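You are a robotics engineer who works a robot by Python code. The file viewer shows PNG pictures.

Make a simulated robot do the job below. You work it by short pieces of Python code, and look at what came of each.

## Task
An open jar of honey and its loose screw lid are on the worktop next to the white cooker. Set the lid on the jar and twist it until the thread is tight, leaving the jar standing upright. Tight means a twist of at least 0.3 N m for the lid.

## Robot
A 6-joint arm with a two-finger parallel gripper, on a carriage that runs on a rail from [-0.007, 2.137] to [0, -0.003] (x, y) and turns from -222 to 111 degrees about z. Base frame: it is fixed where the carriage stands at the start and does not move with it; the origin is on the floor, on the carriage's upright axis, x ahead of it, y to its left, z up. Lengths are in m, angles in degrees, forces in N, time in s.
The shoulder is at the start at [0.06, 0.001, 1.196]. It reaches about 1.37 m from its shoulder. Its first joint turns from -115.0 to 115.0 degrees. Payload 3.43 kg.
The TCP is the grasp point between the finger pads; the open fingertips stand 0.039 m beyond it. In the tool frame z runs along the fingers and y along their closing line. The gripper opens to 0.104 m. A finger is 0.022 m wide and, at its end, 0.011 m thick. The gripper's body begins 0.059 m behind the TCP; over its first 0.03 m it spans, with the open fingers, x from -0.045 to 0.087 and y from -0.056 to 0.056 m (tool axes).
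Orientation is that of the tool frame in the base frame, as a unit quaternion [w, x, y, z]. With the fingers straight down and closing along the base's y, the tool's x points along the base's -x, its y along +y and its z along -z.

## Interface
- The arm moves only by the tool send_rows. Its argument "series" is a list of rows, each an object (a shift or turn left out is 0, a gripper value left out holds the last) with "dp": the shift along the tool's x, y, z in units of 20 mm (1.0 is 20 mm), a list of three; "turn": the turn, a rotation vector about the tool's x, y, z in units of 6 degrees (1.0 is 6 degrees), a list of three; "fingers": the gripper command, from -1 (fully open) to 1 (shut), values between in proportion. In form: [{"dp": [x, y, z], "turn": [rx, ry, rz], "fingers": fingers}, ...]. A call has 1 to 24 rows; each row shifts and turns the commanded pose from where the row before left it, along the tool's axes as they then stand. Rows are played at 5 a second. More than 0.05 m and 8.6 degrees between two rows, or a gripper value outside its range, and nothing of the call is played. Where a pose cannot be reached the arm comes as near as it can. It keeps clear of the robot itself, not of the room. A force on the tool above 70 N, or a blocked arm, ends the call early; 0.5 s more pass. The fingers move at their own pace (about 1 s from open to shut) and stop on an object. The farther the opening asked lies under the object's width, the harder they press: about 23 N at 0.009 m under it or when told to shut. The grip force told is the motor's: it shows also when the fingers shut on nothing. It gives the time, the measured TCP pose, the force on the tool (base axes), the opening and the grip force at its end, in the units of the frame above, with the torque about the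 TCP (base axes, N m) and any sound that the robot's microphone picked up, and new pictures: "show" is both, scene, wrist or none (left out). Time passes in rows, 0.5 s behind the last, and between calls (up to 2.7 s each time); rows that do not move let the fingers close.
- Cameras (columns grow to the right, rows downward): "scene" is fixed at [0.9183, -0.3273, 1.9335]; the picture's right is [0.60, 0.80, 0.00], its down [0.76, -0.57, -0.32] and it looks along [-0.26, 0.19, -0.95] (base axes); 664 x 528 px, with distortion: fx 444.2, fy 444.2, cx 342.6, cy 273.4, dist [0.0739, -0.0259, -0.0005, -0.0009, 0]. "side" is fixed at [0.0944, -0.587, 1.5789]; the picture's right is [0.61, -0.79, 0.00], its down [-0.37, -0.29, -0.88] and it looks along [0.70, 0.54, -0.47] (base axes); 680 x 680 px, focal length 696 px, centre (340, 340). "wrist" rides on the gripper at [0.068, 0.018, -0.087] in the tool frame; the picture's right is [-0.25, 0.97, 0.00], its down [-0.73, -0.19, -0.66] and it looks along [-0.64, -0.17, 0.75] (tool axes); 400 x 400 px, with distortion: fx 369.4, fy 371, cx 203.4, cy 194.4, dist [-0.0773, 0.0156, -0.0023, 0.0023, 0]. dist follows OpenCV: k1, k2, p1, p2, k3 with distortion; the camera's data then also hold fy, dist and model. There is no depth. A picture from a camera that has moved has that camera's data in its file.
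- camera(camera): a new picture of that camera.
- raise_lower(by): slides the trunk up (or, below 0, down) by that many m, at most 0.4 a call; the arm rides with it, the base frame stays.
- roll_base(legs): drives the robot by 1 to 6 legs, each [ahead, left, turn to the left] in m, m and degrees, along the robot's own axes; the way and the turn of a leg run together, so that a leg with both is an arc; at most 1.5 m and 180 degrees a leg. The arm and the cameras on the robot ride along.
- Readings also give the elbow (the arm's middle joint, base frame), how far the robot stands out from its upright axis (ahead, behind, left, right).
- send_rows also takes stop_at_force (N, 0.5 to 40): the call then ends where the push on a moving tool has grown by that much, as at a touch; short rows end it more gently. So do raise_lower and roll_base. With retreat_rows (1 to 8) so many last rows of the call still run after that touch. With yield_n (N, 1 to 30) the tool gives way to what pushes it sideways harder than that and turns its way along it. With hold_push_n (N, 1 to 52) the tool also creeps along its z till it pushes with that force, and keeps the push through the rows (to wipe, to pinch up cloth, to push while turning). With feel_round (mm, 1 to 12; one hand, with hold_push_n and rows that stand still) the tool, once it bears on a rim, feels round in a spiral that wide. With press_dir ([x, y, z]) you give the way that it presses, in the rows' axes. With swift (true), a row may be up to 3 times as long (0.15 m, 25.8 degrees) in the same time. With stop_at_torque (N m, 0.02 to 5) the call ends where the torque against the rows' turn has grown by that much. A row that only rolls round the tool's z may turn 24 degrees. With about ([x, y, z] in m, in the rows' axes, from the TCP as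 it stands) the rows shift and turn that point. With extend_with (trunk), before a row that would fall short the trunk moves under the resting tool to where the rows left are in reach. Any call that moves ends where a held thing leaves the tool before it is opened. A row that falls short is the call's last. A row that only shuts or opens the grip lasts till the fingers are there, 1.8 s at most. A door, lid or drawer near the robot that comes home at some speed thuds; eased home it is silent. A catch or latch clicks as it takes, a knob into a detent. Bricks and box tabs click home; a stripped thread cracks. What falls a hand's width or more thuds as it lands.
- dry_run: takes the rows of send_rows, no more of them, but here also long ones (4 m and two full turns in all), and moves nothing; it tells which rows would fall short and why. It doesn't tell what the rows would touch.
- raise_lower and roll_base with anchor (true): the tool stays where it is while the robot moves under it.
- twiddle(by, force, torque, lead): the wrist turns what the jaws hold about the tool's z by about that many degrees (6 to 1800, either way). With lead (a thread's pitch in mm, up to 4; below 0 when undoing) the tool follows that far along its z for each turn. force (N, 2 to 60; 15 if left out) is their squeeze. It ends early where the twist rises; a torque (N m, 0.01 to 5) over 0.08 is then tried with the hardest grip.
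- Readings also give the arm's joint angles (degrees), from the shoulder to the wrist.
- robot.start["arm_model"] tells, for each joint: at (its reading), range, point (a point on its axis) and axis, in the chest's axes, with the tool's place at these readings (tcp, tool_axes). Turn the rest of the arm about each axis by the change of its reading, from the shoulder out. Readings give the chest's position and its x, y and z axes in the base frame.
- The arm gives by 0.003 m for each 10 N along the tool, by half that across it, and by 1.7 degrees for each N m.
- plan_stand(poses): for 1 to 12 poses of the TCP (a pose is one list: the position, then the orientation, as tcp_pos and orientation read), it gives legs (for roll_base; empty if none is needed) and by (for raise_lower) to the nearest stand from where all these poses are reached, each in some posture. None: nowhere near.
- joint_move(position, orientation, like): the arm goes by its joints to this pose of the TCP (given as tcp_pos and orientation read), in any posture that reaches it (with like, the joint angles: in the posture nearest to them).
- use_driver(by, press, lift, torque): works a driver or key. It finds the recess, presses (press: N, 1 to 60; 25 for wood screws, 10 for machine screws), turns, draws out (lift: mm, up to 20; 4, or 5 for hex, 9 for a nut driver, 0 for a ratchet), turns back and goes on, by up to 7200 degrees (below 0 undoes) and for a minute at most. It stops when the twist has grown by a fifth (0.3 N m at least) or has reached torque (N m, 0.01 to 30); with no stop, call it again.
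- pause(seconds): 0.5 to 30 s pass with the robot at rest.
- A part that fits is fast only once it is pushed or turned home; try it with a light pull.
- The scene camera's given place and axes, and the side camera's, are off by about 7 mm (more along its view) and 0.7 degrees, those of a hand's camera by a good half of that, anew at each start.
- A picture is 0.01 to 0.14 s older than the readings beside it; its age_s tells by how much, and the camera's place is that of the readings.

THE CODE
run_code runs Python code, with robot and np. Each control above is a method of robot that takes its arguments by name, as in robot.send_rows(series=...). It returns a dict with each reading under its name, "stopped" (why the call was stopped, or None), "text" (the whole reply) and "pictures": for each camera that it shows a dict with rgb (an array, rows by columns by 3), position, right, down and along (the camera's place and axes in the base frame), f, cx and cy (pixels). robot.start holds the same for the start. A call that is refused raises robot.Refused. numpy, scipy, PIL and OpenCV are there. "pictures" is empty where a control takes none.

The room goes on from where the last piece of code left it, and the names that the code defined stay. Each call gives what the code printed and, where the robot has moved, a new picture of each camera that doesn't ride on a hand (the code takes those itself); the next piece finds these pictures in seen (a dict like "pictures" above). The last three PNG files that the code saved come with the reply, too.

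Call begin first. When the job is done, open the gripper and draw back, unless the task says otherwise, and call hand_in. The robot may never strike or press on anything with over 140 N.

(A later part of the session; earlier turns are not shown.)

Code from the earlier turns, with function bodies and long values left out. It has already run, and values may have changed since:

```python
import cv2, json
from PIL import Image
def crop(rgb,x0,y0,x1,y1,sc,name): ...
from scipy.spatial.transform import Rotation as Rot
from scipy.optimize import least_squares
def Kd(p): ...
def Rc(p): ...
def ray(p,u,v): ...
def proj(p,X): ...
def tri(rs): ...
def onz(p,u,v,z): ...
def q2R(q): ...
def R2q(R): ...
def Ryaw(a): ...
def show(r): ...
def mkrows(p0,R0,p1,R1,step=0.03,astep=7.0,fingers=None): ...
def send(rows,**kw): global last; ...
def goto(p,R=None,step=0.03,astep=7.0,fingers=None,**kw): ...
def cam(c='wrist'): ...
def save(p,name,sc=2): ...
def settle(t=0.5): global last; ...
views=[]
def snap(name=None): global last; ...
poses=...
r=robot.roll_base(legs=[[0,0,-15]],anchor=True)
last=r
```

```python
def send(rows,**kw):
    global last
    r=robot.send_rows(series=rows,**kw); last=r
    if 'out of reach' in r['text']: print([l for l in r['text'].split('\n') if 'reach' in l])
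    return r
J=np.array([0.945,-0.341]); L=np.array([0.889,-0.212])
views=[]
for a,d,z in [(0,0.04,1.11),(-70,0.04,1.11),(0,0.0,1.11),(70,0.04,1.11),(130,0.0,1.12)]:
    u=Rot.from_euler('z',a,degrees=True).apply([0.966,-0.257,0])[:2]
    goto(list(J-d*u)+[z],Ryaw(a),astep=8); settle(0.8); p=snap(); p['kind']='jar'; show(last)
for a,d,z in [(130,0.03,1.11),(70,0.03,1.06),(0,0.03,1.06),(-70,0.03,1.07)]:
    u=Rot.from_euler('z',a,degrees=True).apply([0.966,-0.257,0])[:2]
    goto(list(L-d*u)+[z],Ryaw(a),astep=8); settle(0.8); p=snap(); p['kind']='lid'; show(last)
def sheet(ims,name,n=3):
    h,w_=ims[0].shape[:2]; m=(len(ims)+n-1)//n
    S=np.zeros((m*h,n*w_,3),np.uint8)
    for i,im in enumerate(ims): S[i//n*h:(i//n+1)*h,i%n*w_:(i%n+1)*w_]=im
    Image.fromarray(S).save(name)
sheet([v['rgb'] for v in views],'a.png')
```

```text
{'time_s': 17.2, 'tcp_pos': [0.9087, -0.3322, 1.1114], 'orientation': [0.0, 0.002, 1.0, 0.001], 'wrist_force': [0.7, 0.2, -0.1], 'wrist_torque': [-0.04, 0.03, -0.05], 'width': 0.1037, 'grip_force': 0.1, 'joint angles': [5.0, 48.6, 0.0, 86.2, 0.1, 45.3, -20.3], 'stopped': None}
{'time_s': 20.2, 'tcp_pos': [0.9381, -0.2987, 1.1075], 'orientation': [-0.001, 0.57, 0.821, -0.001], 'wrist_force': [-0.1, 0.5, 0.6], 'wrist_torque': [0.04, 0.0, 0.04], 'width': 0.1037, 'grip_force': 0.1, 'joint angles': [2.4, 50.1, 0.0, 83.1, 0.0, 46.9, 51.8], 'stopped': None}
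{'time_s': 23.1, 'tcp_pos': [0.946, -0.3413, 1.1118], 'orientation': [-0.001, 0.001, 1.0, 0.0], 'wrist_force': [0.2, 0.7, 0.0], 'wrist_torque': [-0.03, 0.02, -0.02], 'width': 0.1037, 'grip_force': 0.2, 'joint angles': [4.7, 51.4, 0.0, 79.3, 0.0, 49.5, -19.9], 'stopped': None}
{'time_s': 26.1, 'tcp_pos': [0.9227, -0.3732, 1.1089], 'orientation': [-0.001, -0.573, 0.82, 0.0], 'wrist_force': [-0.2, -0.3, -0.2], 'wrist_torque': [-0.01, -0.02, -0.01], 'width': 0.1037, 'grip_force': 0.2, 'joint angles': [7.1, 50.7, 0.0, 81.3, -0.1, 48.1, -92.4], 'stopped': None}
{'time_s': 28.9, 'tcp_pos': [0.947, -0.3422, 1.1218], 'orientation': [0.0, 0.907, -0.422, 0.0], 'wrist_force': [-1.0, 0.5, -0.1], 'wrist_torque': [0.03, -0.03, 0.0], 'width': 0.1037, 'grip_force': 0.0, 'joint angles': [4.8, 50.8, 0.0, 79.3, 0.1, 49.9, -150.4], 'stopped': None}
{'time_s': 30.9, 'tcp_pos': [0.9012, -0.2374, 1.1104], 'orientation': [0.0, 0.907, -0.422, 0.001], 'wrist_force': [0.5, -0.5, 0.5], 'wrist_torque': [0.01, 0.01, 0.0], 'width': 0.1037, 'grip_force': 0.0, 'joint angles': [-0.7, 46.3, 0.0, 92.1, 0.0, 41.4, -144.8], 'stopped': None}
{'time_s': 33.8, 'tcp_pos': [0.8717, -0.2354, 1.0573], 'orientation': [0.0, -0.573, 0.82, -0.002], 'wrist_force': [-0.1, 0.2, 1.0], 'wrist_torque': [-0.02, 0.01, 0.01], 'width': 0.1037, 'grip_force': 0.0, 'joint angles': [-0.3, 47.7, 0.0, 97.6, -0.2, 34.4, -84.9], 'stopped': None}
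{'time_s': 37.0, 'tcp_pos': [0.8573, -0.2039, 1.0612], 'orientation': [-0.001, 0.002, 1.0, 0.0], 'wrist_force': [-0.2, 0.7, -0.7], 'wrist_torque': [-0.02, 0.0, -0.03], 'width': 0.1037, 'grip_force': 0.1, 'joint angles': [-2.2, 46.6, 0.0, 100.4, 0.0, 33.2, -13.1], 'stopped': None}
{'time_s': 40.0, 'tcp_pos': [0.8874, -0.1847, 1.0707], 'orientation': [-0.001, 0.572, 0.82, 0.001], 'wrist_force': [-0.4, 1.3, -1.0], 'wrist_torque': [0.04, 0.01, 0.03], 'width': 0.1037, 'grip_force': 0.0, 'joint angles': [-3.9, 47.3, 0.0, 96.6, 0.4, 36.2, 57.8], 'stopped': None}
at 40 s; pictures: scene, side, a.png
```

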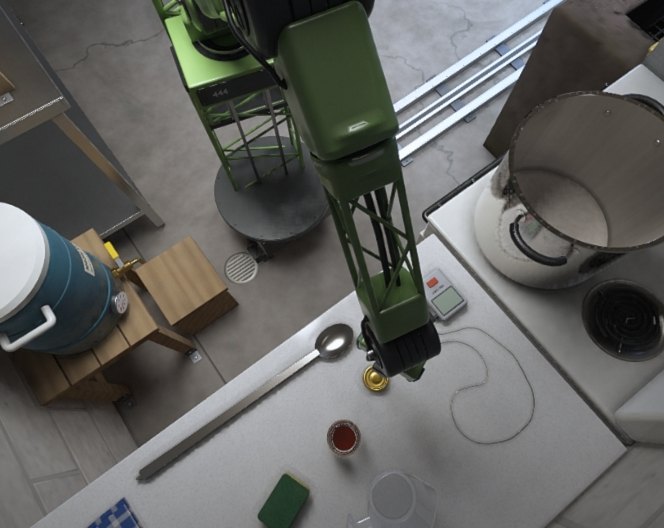

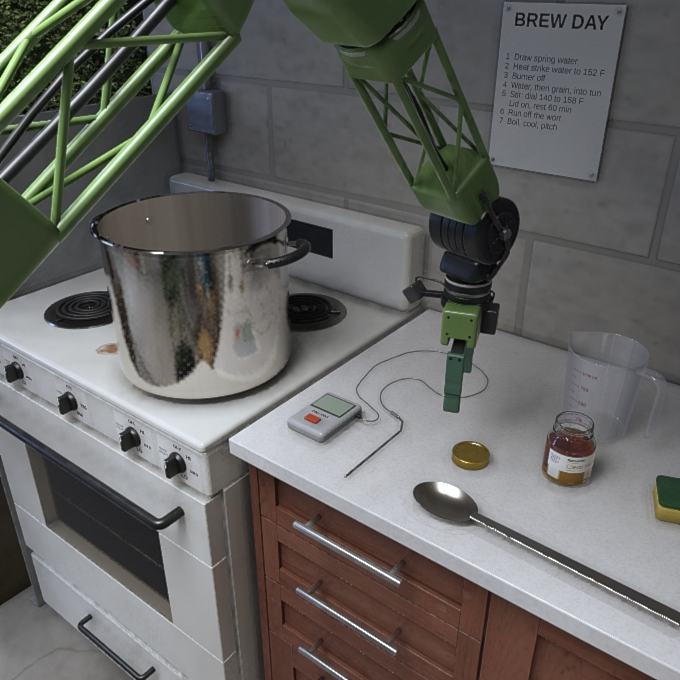

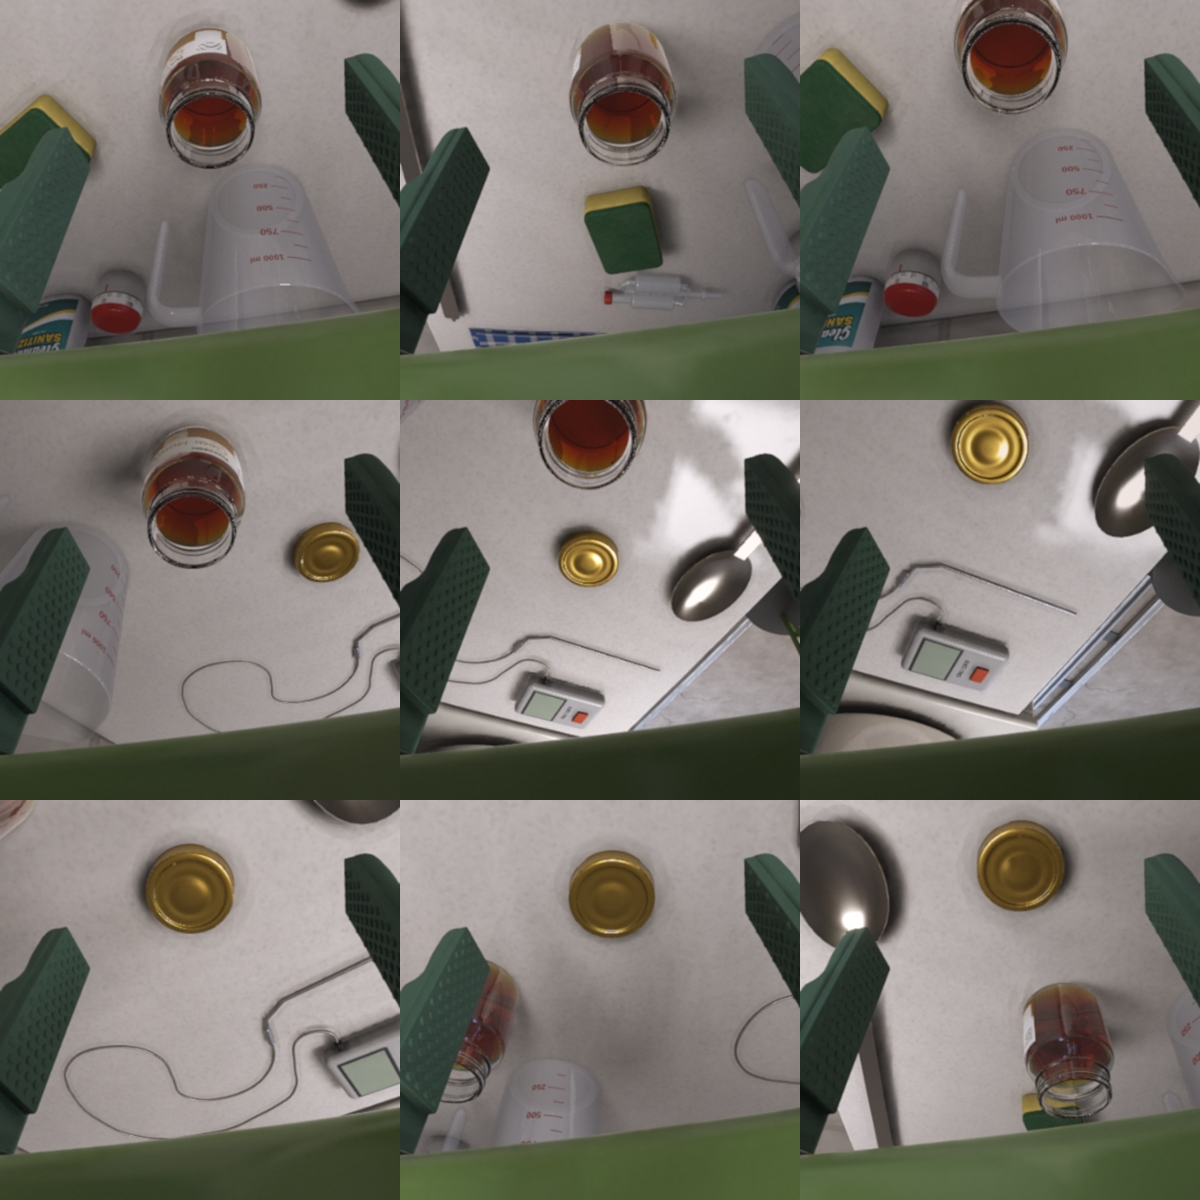

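```python
from scipy.ndimage import map_coordinates, gaussian_filter
def corr(p,c):
    R=Rc(p); q=dict(p)
    q['position']=np.array(p['position'])+R.T@c[:3]
    R2=Rot.from_rotvec(c[3:6]).as_matrix()@R
    q['right'],q['down'],q['along']=R2
    return q
def circ(x,y,z,r,n=72):
    t=np.linspace(0,2*np.pi,n,endpoint=False); return np.c_[x+r*np.cos(t),y+r*np.sin(t),np.full(n,z)]
def lidcontour(p,c0):
    im=p['rgb'].astype(float); 
    g=gaussian_filter((im[...,0]-im[...,2])/(im[...,0]+im[...,2]+10),0.6)
    m=(g>0.2).astype(np.uint8); m=cv2.morphologyEx(m,cv2.MORPH_CLOSE,np.ones((5,5)))
    cs,_=cv2.findContours(m,cv2.RETR_EXTERNAL,cv2.CHAIN_APPROX_NONE)
    c=min([c for c in cs if cv2.contourArea(c)>500],key=lambda c:np.linalg.norm(c[:,0].mean(0)-c0))[:,0].astype(float)
    cen=c.mean(0); pts=[]
    for t in np.linspace(0,2*np.pi,60,endpoint=False):
        d=np.array([np.cos(t),np.sin(t)]); ang=np.arctan2(*(c-cen).T[::-1]); k=np.argmin(np.abs((ang-t+np.pi)%(2*np.pi)-np.pi)); r0=np.linalg.norm(c[k]-cen)
        rr=np.arange(r0-3,r0+3,0.1); xy=cen+rr[:,None]*d
        if xy.min()<1: continue
        v=map_coordinates(gaussian_filter(im[...,2],0.5),xy.T[::-1],order=1)
        v2=map_coordinates(gaussian_filter(im[...,0]-im[...,2],0.5),xy.T[::-1],order=1)
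        mid=(v2[:10].mean()+v2[-5:].mean())/2
        k=np.where(v2>mid)[0]
        if len(k): pts.append(xy[k[-1]])
    return np.array(pts)
lidobs=[]
for i in [4,5,6,7,8]:
    p=views[i]; lidobs.append((p,lidcontour(p,proj(p,[0.889,-0.212,0.925])[0])))
def hulldist(P,pts):
    H=cv2.convexHull(P.astype(np.float32),returnPoints=False)[:,0]; V=P[H]
    E=np.roll(V,-1,0)-V; N=np.c_[E[:,1],-E[:,0]]; N/=np.linalg.norm(N,axis=1)[:,None]+1e-12
    if ((V.mean(0)-V)*N).sum(1).mean()>0: N=-N
    return ((pts[:,None]-V[None])*N[None]).sum(2).max(1)
def res(x):
    out=[]
    for p,pts in lidobs:
        q=corr(p,x[:6]); P=proj(q,np.r_[circ(x[6],x[7],x[8],x[10]),circ(x[6],x[7],x[9],x[10])])
        out.append(hulldist(P,pts))
    out.append(x[:3]/0.004*2); out.append(x[3:6]/0.007*2)
    return np.concatenate(out)
x0=np.r_[np.zeros(6),0.889,-0.212,0.915,0.928,0.027]
f=least_squares(res,x0,loss='soft_l1',x_scale=0.001); print(f.x.round(4),np.std(f.fun)); xl=f.x
ims=[]
for i in range(5):
    p=views[i]; q=corr(p,xl[:6]); c=proj(q,[0.945,-0.341,1.005])[0]
    x0_,y0_=int(c[0])-65,max(0,int(c[1])-65); print(i,x0_,y0_)
    ims.append(np.array(Image.fromarray(p['rgb'][y0_:y0_+130,x0_:x0_+130]).resize((520,520),Image.BICUBIC)))
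sheet(ims,'a.png')
```

```text
[-9.000e-04  3.000e-04  8.000e-04  3.300e-03 -1.000e-03 -5.200e-03
  8.993e-01 -2.104e-01  9.126e-01  9.266e-01  2.770e-02] 0.7552506934992889
0 140 50
1 143 59
2 141 0
3 137 57
4 138 0
at 40 s; pictures: a.png
```

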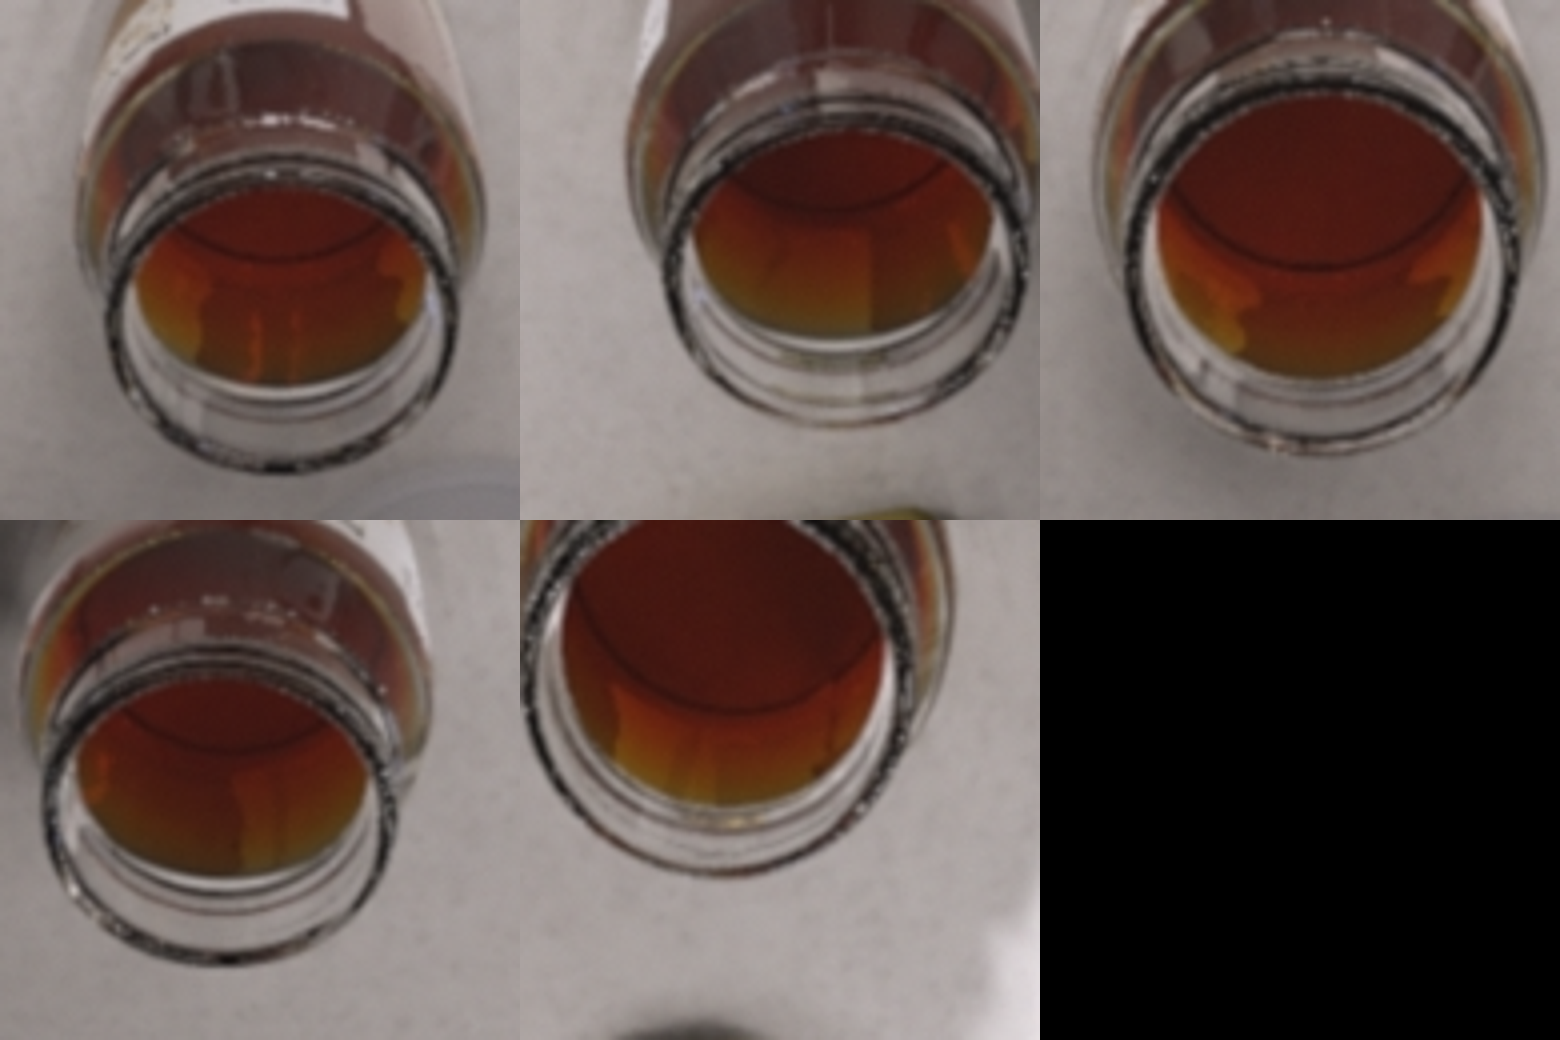

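```python
org=[(140,50),(143,59),(141,0),(137,57),(138,0)]
# outer edge of rim (sheet coords), inner edge at the near side
outer=[[(105,320),(120,385),(165,440),(275,475),(385,445),(440,390),(460,315)],
[(663,270),(685,345),(740,400),(845,429),(950,400),(1005,340),(1030,255)],
[(1124,265),(1145,355),(1205,422),(1320,457),(1430,425),(1495,355),(1521,260)],
[(41,815),(62,885),(120,942),(225,967),(330,937),(380,880),(397,820)],
[(522,700),(550,785),(620,850),(725,880),(830,845),(890,780),(913,700)]]
inner=[[(280,187)],[(848,131)],[(1325,97)],[(222,679)],[]]
def topx(i,pt): return np.array([org[i][0]+(pt[0]-520*(i%3)+.5)/4-.5, org[i][1]+(pt[1]-520*(i//3)+.5)/4-.5])
jo=[np.array([topx(i,p) for p in outer[i]]) for i in range(5)]
ji=[np.array([topx(i,p) for p in inner[i]]) for i in range(5)]
def res2(x):
    out=[res(x[:11])]
    for i in range(5):
        q=corr(views[i],x[:6])
        out.append(2*hulldist(proj(q,circ(x[11],x[12],x[13],x[14])),jo[i]))
        if len(ji[i]): out.append(2*hulldist(proj(q,circ(x[11],x[12],x[13],x[14]-0.0025)),ji[i]))
    return np.concatenate(out)
f=least_squares(res2,np.r_[xl,0.95,-0.34,1.005,0.025],loss='soft_l1',x_scale=0.001); print(f.x.round(4),np.std(f.fun)); X=f.x; print(f.fun[-39:].round(1))
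CC=X[:6]
def overlay(p,circs,sc=2,c=None):
    q=corr(p,CC if c is None else c); h,w_=p['rgb'].shape[:2]
    im=np.array(Image.fromarray(p['rgb']).resize((w_*sc,h*sc),Image.BICUBIC))
    for C in circs:
        for u,v in proj(q,C):
            if abs(u)<2000 and abs(v)<2000: cv2.circle(im,(int((u+.5)*sc),int((v+.5)*sc)),1,(0,255,255),-1)
    return im
cs=[circ(X[6],X[7],X[8],X[10],36),circ(X[6],X[7],X[9],X[10],36),circ(X[11],X[12],X[13],X[14],36),circ(X[11],X[12],X[8],0.034,36)]
sheet([overlay(views[i],cs) for i in (0,3,7,8)],'a.png',2)
```

```text
[-5.0000e-04  1.0000e-04  3.0000e-04  2.1000e-03  1.3000e-03 -7.9000e-03
  8.9940e-01 -2.1040e-01  9.1120e-01  9.2510e-01  2.7900e-02  9.5410e-01
 -3.4050e-01  1.0086e+00  2.6300e-02] 0.9074357721193271
[ 0.1  0.2  1.3  0.7  0.4  0.4  0.1 -1.8  1.1 -1.1 -1.4 -0.5  0.6 -1.1
  1.   0.   0.7  1.   0.5 -0.3 -0.6 -1.6 -1.2 -2.2 -3.1 -4.  -3.5 -3.5
 -0.6  0.5  2.7  2.   0.9  2.6  1.6  2.2  0.4 -0.2 -1.9]
at 40 s; pictures: a.png
```

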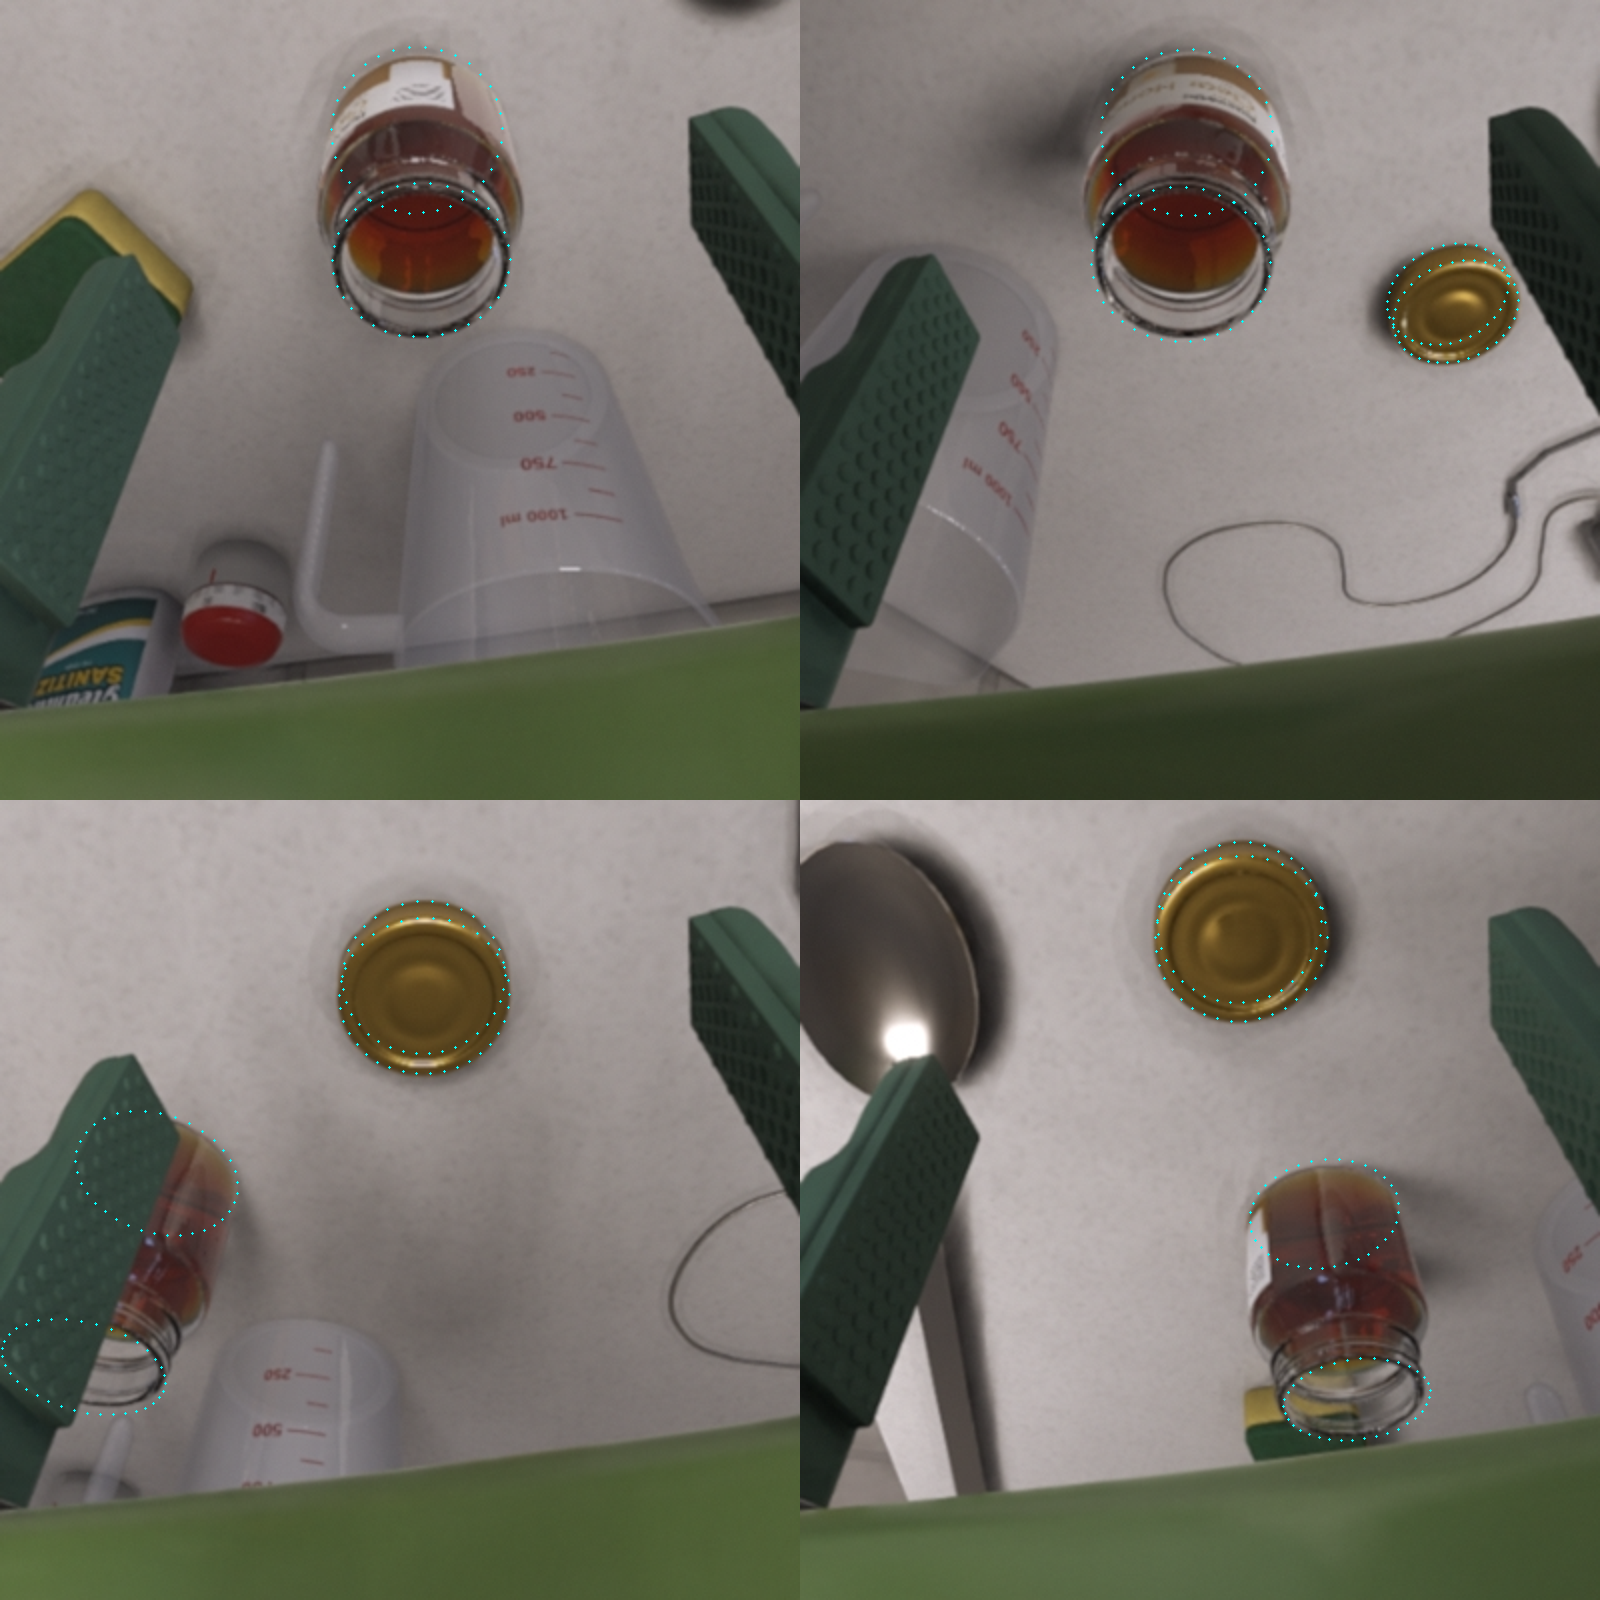

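```python
print('jug rim near',tri([ray(corr(views[0],CC),285,284),ray(corr(views[2],CC),295,243)]))
def fine(p,R,n=3,tol=0.0005,**kw):
    goto(p,R,**kw); settle()
    for i in range(n):
        e=np.array(p)-last['tcp_pos']; ea=np.degrees(Rot.from_matrix(q2R(last['orientation']).T@R).magnitude())
        if np.linalg.norm(e)<tol and ea<0.3: break
        goto(p,R); settle()
    return last
def ypr():
    R=q2R(last['orientation']); return np.round(np.degrees(np.arctan2(-R[1,0],-R[0,0])),1), np.round(np.degrees(R[:2,2]),2)
L=np.array([0.8994,-0.2104]); J=np.array([0.9541,-0.3405])
goto([*L,1.03],Ryaw(50),astep=8,fingers=-0.6)
fine([*L,0.975],Ryaw(50),step=0.015); show(last); print(ypr())
p=snap(); Image.fromarray(overlay(p,cs[:2])).save('a.png')
```

```text
jug rim near (array([ 1.0412042 , -0.31561057,  1.06100794]), [np.float64(0.00016269685985601665), np.float64(0.000162696859856006)])
{'time_s': 48.3, 'tcp_pos': [0.8998, -0.2089, 0.9737], 'orientation': [-0.001, -0.422, 0.907, 0.001], 'wrist_force': [0.2, 0.2, 0.2], 'wrist_torque': [-0.02, 0.0, 0.0], 'width': 0.083, 'grip_force': 0.1, 'joint angles': [-2.4, 54.4, 0.0, 94.8, 0.2, 30.9, -63.1], 'stopped': None}
(np.float64(49.9), array([-0.15,  0.06]))
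at 48 s; pictures: scene, side, a.png
```

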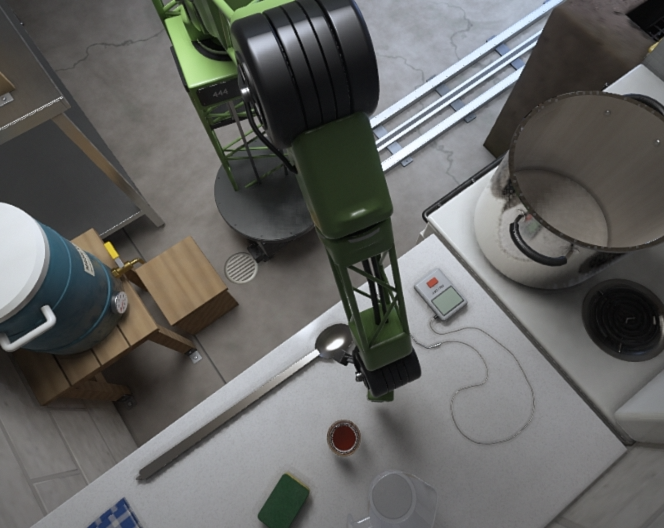

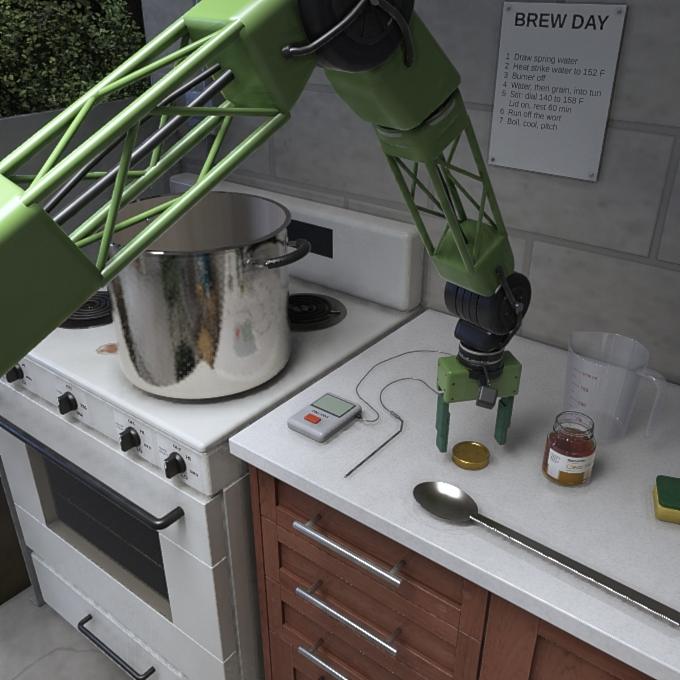

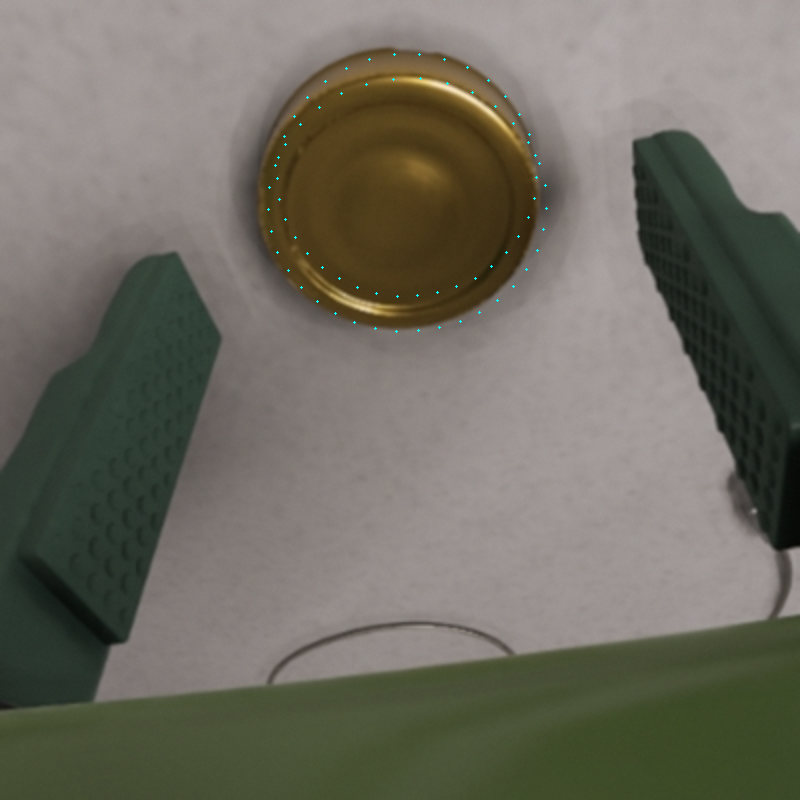

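```python
r=send([{'dp':[0,0,0.1]}]*15,stop_at_force=3); print(r['text']); print(settle()['text'])
p=snap(); Image.fromarray(overlay(p,cs[:2])).save('a.png')
```

```text
time_s: 52.1
tcp_pos: [0.8983, -0.2087, 0.9455]
orientation: [-0.001, -0.423, 0.906, 0.001]
wrist_force: [-0.3, -1.1, -0.1]
wrist_torque: [0.01, -0.06, 0.0]
width: 0.083
grip_force: 0.0
joint angles: [-2.5, 56.3, 0.0, 94.8, 0.2, 29.0, -63.0]
elbow: [0.6435, -0.1483, 1.543]
joints allow a turn about the tool's z of: [230.0, -110.0]
trunk travel left (down, up): [-0.811, 0.179]
robot x, y, heading: [-0.0022, 0.0001, -15.3]
stands out: [0.983, 0.768, 2.315, 0.261]
chest position: [0.0006, 0.0002, 1.1949]
chest axes: [[0.9639, -0.2663, 0.0], [0.2663, 0.9639, 0.0], [0.0, 0.0, 1.0]]
stopped in row 15: the force on the tool changed by as much as was asked; the commanded pose now lies on the row's line, as far along as the tool got
time_s: 52.6
tcp_pos: [0.8983, -0.2087, 0.9455]
orientation: [-0.001, -0.423, 0.906, 0.001]
wrist_force: [0.6, 0.4, 0.6]
mean force: [0.1, -0.09, -0.06]
wrist_torque: [-0.01, 0.0, -0.01]
width: 0.083
grip_force: 0.0
joint angles: [-2.5, 56.3, 0.0, 94.8, 0.2, 29.0, -63.0]
elbow: [0.6435, -0.1483, 1.543]
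trunk travel left (down, up): [-0.811, 0.179]
robot x, y, heading: [-0.0022, 0.0001, -15.3]
stands out: [0.983, 0.768, 2.315, 0.261]
chest position: [0.0006, 0.0002, 1.1949]
chest axes: [[0.9639, -0.2663, 0.0], [0.2663, 0.9639, 0.0], [0.0, 0.0, 1.0]]
at 53 s; pictures: scene, side, a.png
```

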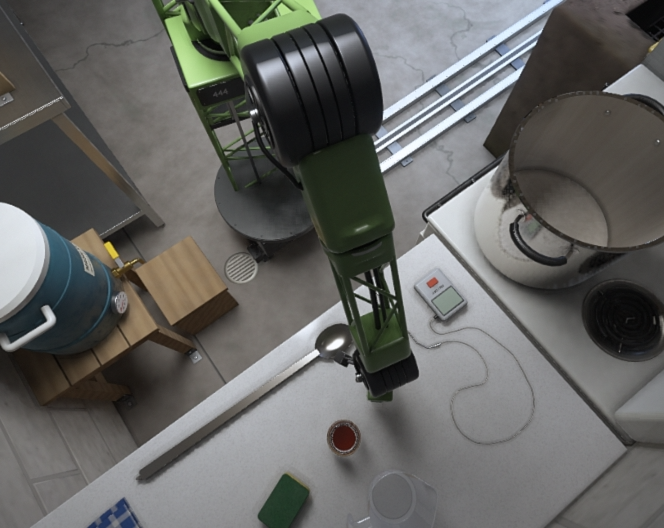

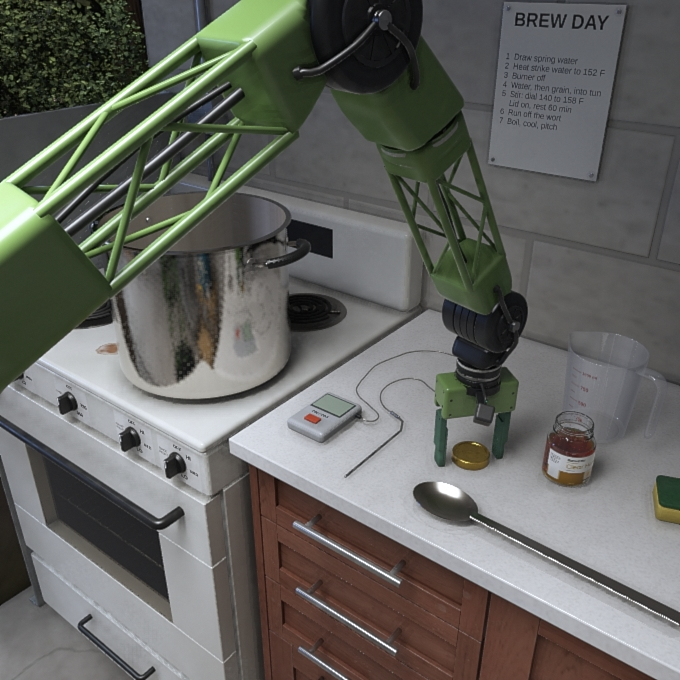

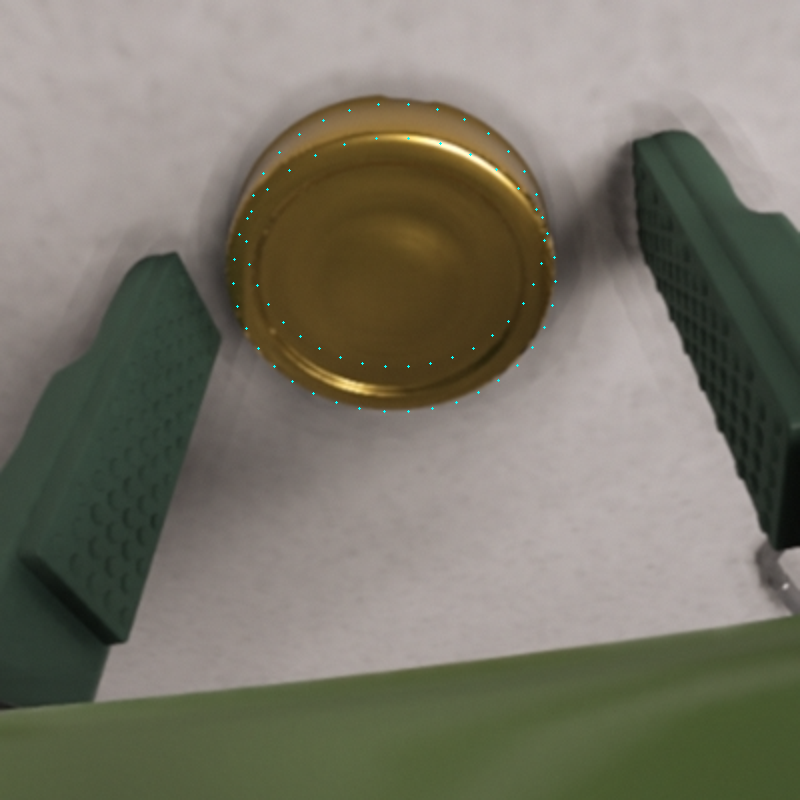

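```python
for i in range(4):
    r=send([{'dp':[0,0,0.04]},{},{},{}],stop_at_force=8); print(r['tcp_pos'],r['wrist_force'],r.get('mean force'),r['stopped'])
    if r['wrist_force'][2]>4 or r['stopped']: break
```

```text
[0.8981, -0.2087, 0.9452] [-0.3, 0.2, 2.8] [-1.07, 0.55, 2.38] None
[0.8978, -0.209, 0.9452] [1.0, 1.6, 3.3] [1.1, 1.7, 3.06] None
[0.8979, -0.209, 0.9452] [2.2, -2.2, 7.8] [2.41, -1.35, 7.03] None
at 56 s; pictures: scene, side
```

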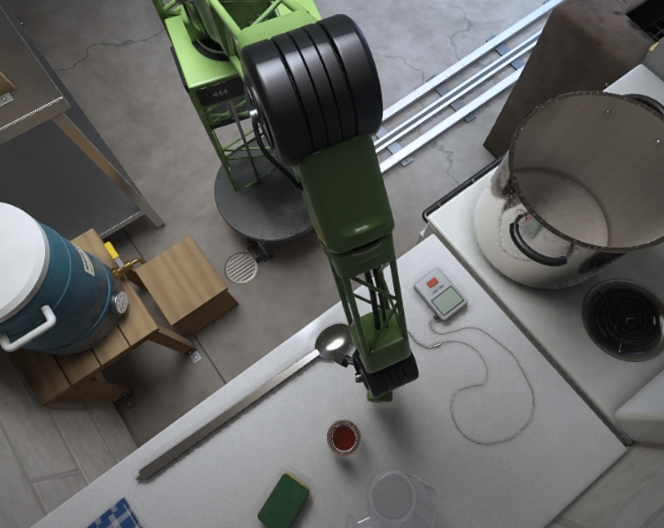

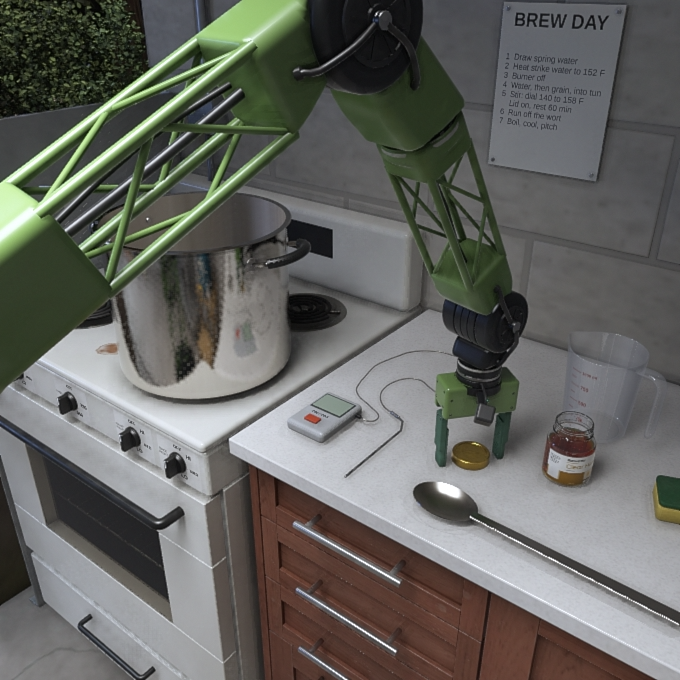

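```python
ZT=0.9453
r=send([{'dp':[0,0,-0.21]},{},{}]); show(r)
def fcmd(wd): return float(np.clip(1-2*wd/0.1037,-1,1))
r=send([{'fingers':fcmd(0.062)},{},{}]); show(r)
r=send([{'fingers':fcmd(0.051)},{},{},{}]); show(r)
p=snap(); Image.fromarray(overlay(p,cs[:2])).save('a.png'); pA=p
Lc=np.array(last['tcp_pos'])
```

```text
{'time_s': 56.3, 'tcp_pos': [0.8962, -0.2087, 0.9472], 'orientation': [-0.001, -0.423, 0.906, 0.001], 'wrist_force': [-0.2, -0.7, 0.8], 'wrist_torque': [0.03, 0.0, -0.01], 'width': 0.0825, 'grip_force': 0.0, 'joint angles': [-2.4, 56.1, 0.0, 95.1, 0.2, 29.0, -63.1], 'stopped': None}
{'time_s': 57.7, 'tcp_pos': [0.8964, -0.2088, 0.9472], 'orientation': [0.0, -0.422, 0.906, 0.001], 'wrist_force': [0.5, 0.2, 0.1], 'wrist_torque': [-0.03, 0.01, -0.01], 'width': 0.0622, 'grip_force': 0.1, 'joint angles': [-2.4, 56.1, 0.0, 95.1, 0.2, 29.0, -63.1], 'stopped': None}
{'time_s': 58.9, 'tcp_pos': [0.8964, -0.2088, 0.9471], 'orientation': [0.0, -0.422, 0.906, 0.001], 'wrist_force': [0.1, -0.7, 0.0], 'wrist_torque': [-0.03, 0.01, 0.02], 'width': 0.0596, 'grip_force': 16.8, 'joint angles': [-2.4, 56.1, 0.0, 95.1, 0.2, 29.0, -63.1], 'stopped': None}
at 59 s; pictures: scene, side, a.png
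```

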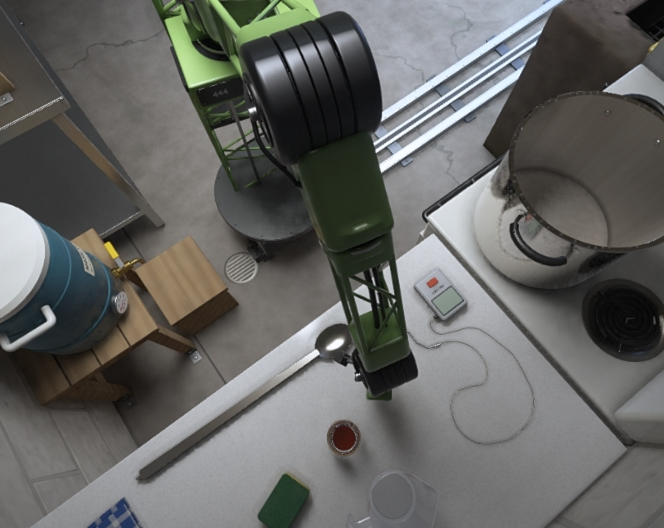

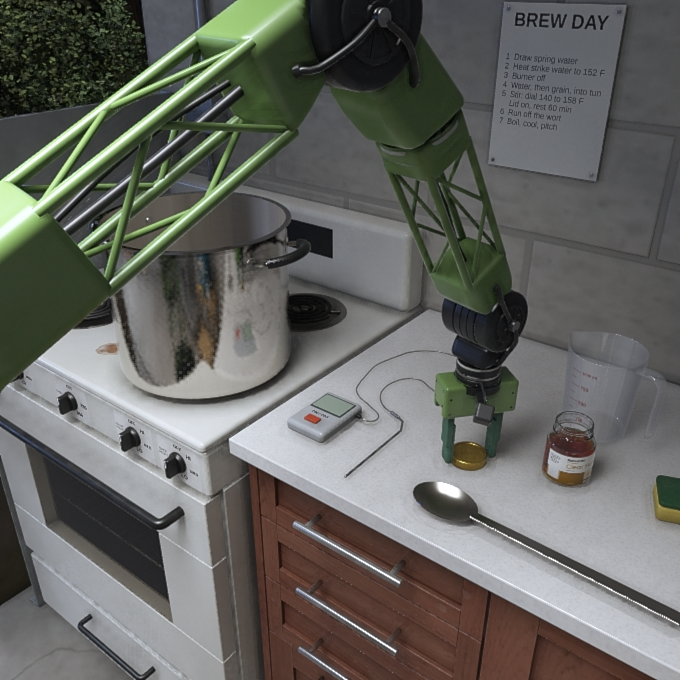

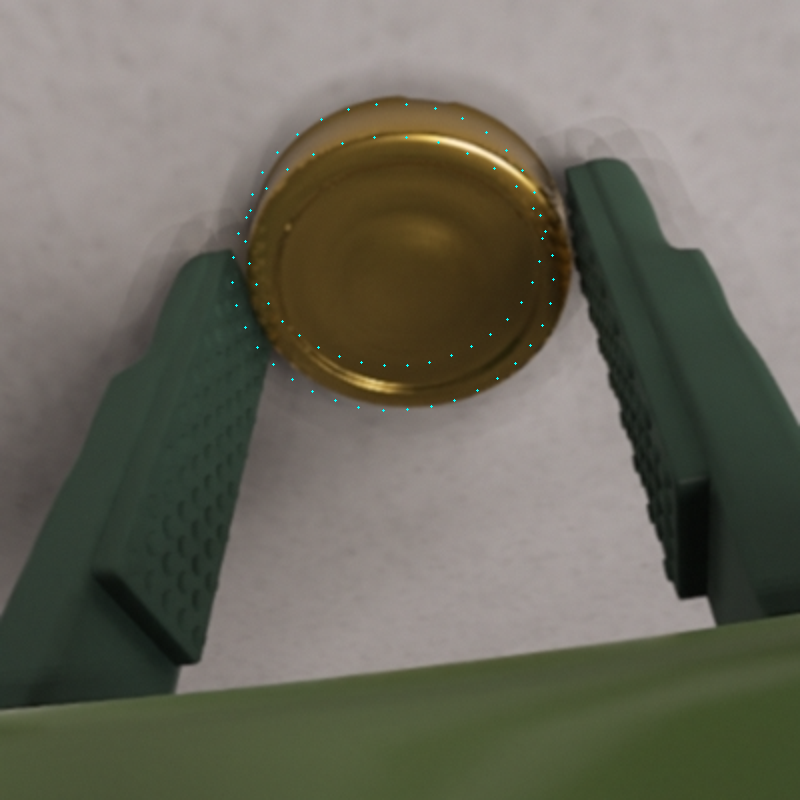

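```python
r=send([{'fingers':fcmd(0.074)},{},{}]); show(r)
r=send([{'turn':[0,0,-1.25]}]*12+[{},{}],stop_at_force=6); show(r); print(ypr())
pB=snap()
r=send([{'fingers':fcmd(0.063)},{},{}]); 
r=send([{'fingers':1},{},{},{}]); print(r['text'])
pC=snap(); sheet([overlay(pB,cs[:2]),overlay(pC,cs[:2])],'a.png',2)
```

```text
{'time_s': 59.9, 'tcp_pos': [0.8963, -0.2088, 0.9471], 'orientation': [0.0, -0.422, 0.906, 0.001], 'wrist_force': [0.4, 0.4, -0.8], 'wrist_torque': [0.01, -0.01, -0.01], 'width': 0.0745, 'grip_force': 0.2, 'joint angles': [-2.4, 56.1, 0.0, 95.1, 0.2, 29.0, -63.1], 'stopped': None}
{'time_s': 62.9, 'tcp_pos': [0.8966, -0.2083, 0.9461], 'orientation': [-0.002, 0.94, -0.342, 0.002], 'wrist_force': [-0.3, -0.1, 0.1], 'wrist_torque': [-0.02, 0.04, -0.02], 'width': 0.0745, 'grip_force': 0.0, 'joint angles': [-2.4, 56.1, 0.0, 95.1, 0.2, 28.5, -153.2], 'stopped': None}
(np.float64(140.0), array([0.29, 0.14]))
time_s: 65.3
tcp_pos: [0.8965, -0.2084, 0.9462]
orientation: [-0.002, 0.94, -0.342, 0.002]
wrist_force: [-0.2, -0.1, 0.1]
mean force: [-0.11, 0.03, 0.12]
wrist_torque: [0.04, -0.01, 0.01]
width: 0.0589
grip_force: 22.9
joint angles: [-2.4, 56.1, 0.0, 95.1, 0.2, 28.5, -153.2]
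elbow: [0.6425, -0.1513, 1.5419]
joints allow a turn about the tool's z of: [320.0, -20.0]
trunk travel left (down, up): [-0.811, 0.179]
robot x, y, heading: [-0.0022, 0.0001, -15.3]
stands out: [1.001, 0.768, 2.315, 0.261]
chest position: [0.0006, 0.0002, 1.1949]
chest axes: [[0.9639, -0.2663, 0.0], [0.2663, 0.9639, 0.0], [0.0, 0.0, 1.0]]
at 65 s; pictures: scene, side, a.png
```

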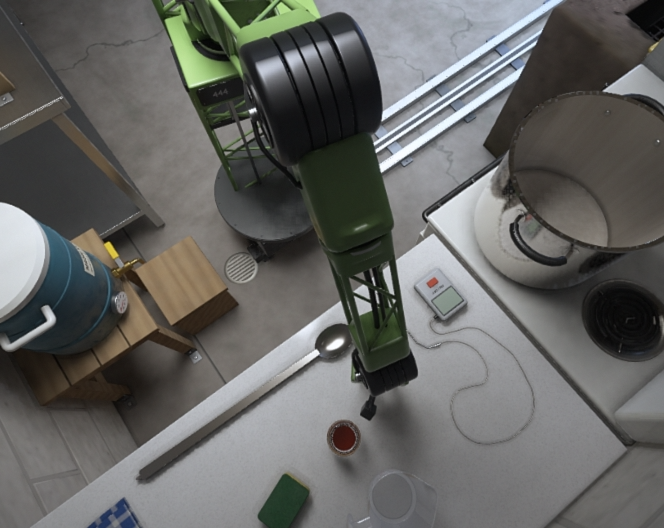

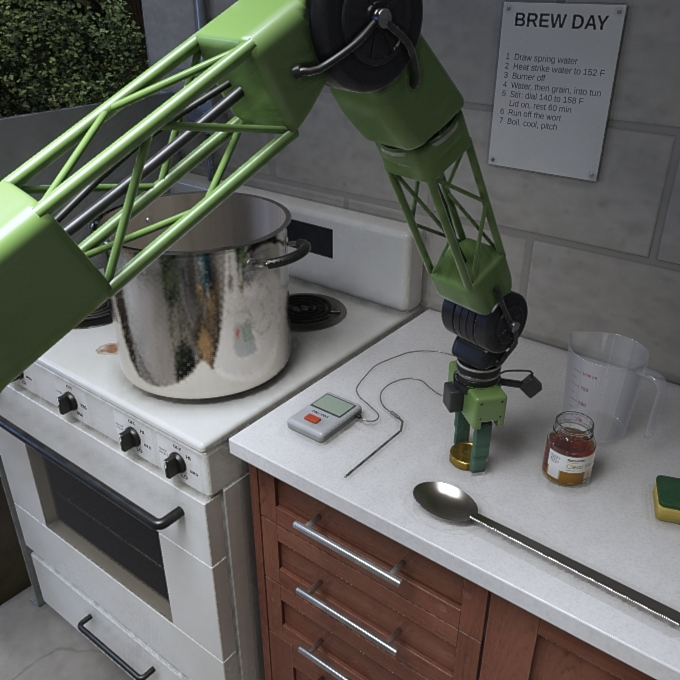

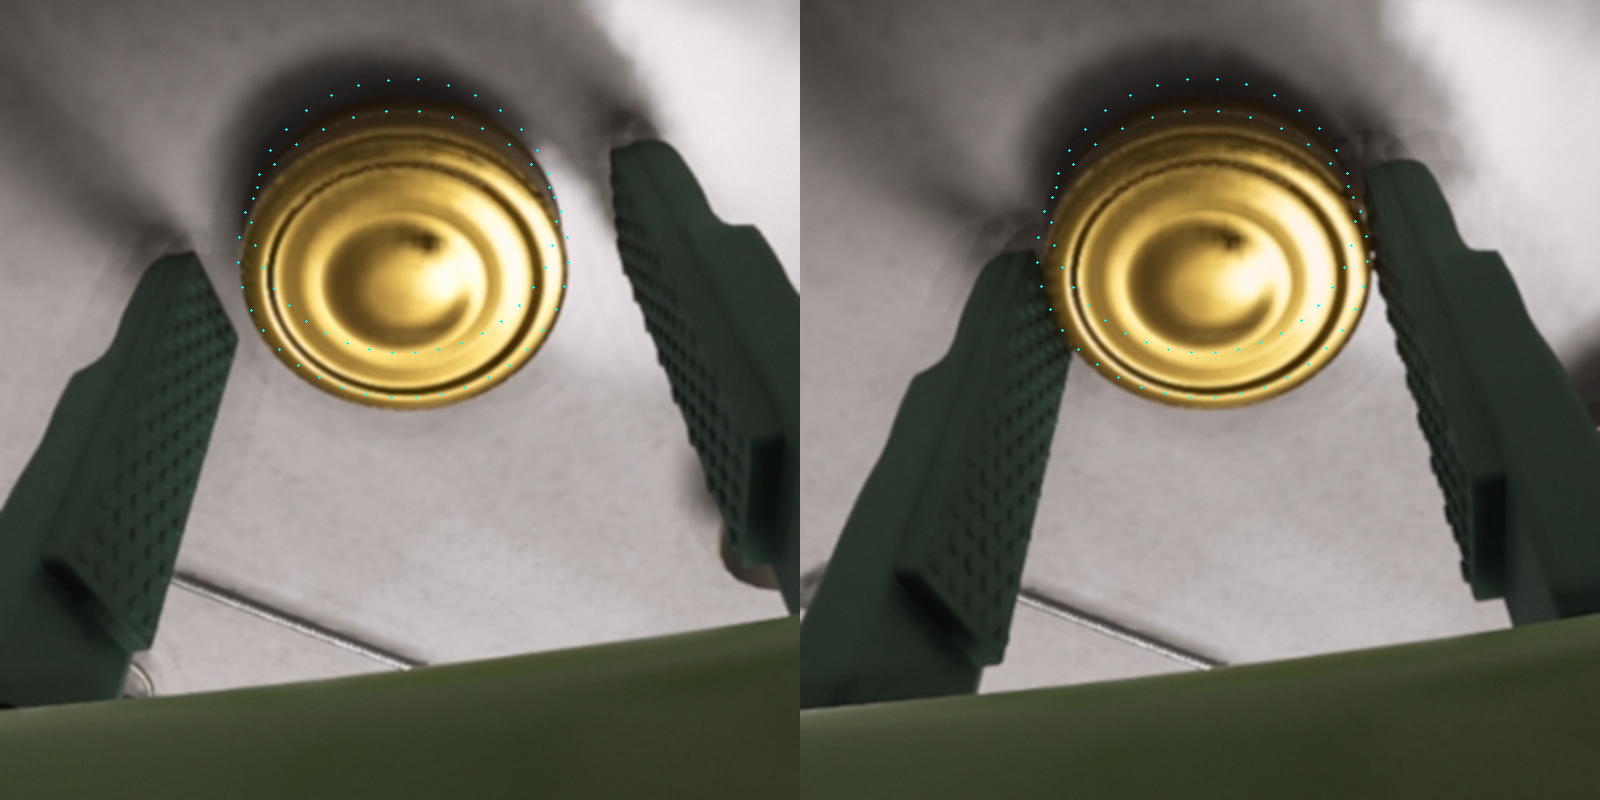

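```python
r=send([{'dp':[0,0,-0.5]}]*3+[{'dp':[0,0,-1.2]}]*5+[{}]); show(r); settle()
pD=snap()
goto([*J,1.095],Ryaw(135),step=0.02); settle()
goto([*J,1.075],Ryaw(135),step=0.01); settle(); show(last); print(ypr())
pE=snap(); sheet([overlay(pD,[]),overlay(pE,cs[2:])],'a.png',2)
sd=cam('side'); crop(sd['rgb'],500,340,640,500,6,'b.png')
```

```text
{'time_s': 67.6, 'tcp_pos': [0.8949, -0.2084, 1.0952], 'orientation': [-0.002, 0.94, -0.342, 0.002], 'wrist_force': [0.1, 0.1, 0.3], 'wrist_torque': [-0.02, 0.01, 0.05], 'width': 0.0589, 'grip_force': 22.3, 'joint angles': [-2.4, 46.5, 0.0, 94.4, 0.2, 38.9, -153.2], 'stopped': None}
{'time_s': 72.4, 'tcp_pos': [0.9536, -0.3413, 1.0759], 'orientation': [0.001, 0.924, -0.383, -0.001], 'wrist_force': [-0.7, -0.3, 0.1], 'wrist_torque': [-0.04, 0.03, 0.02], 'width': 0.0589, 'grip_force': 22.7, 'joint angles': [4.5, 53.6, 0.0, 79.1, -0.2, 47.4, -154.6], 'stopped': None}
(np.float64(135.0), array([-0.15, -0.06]))
at 72 s; pictures: scene, side, a.png, b.png
```

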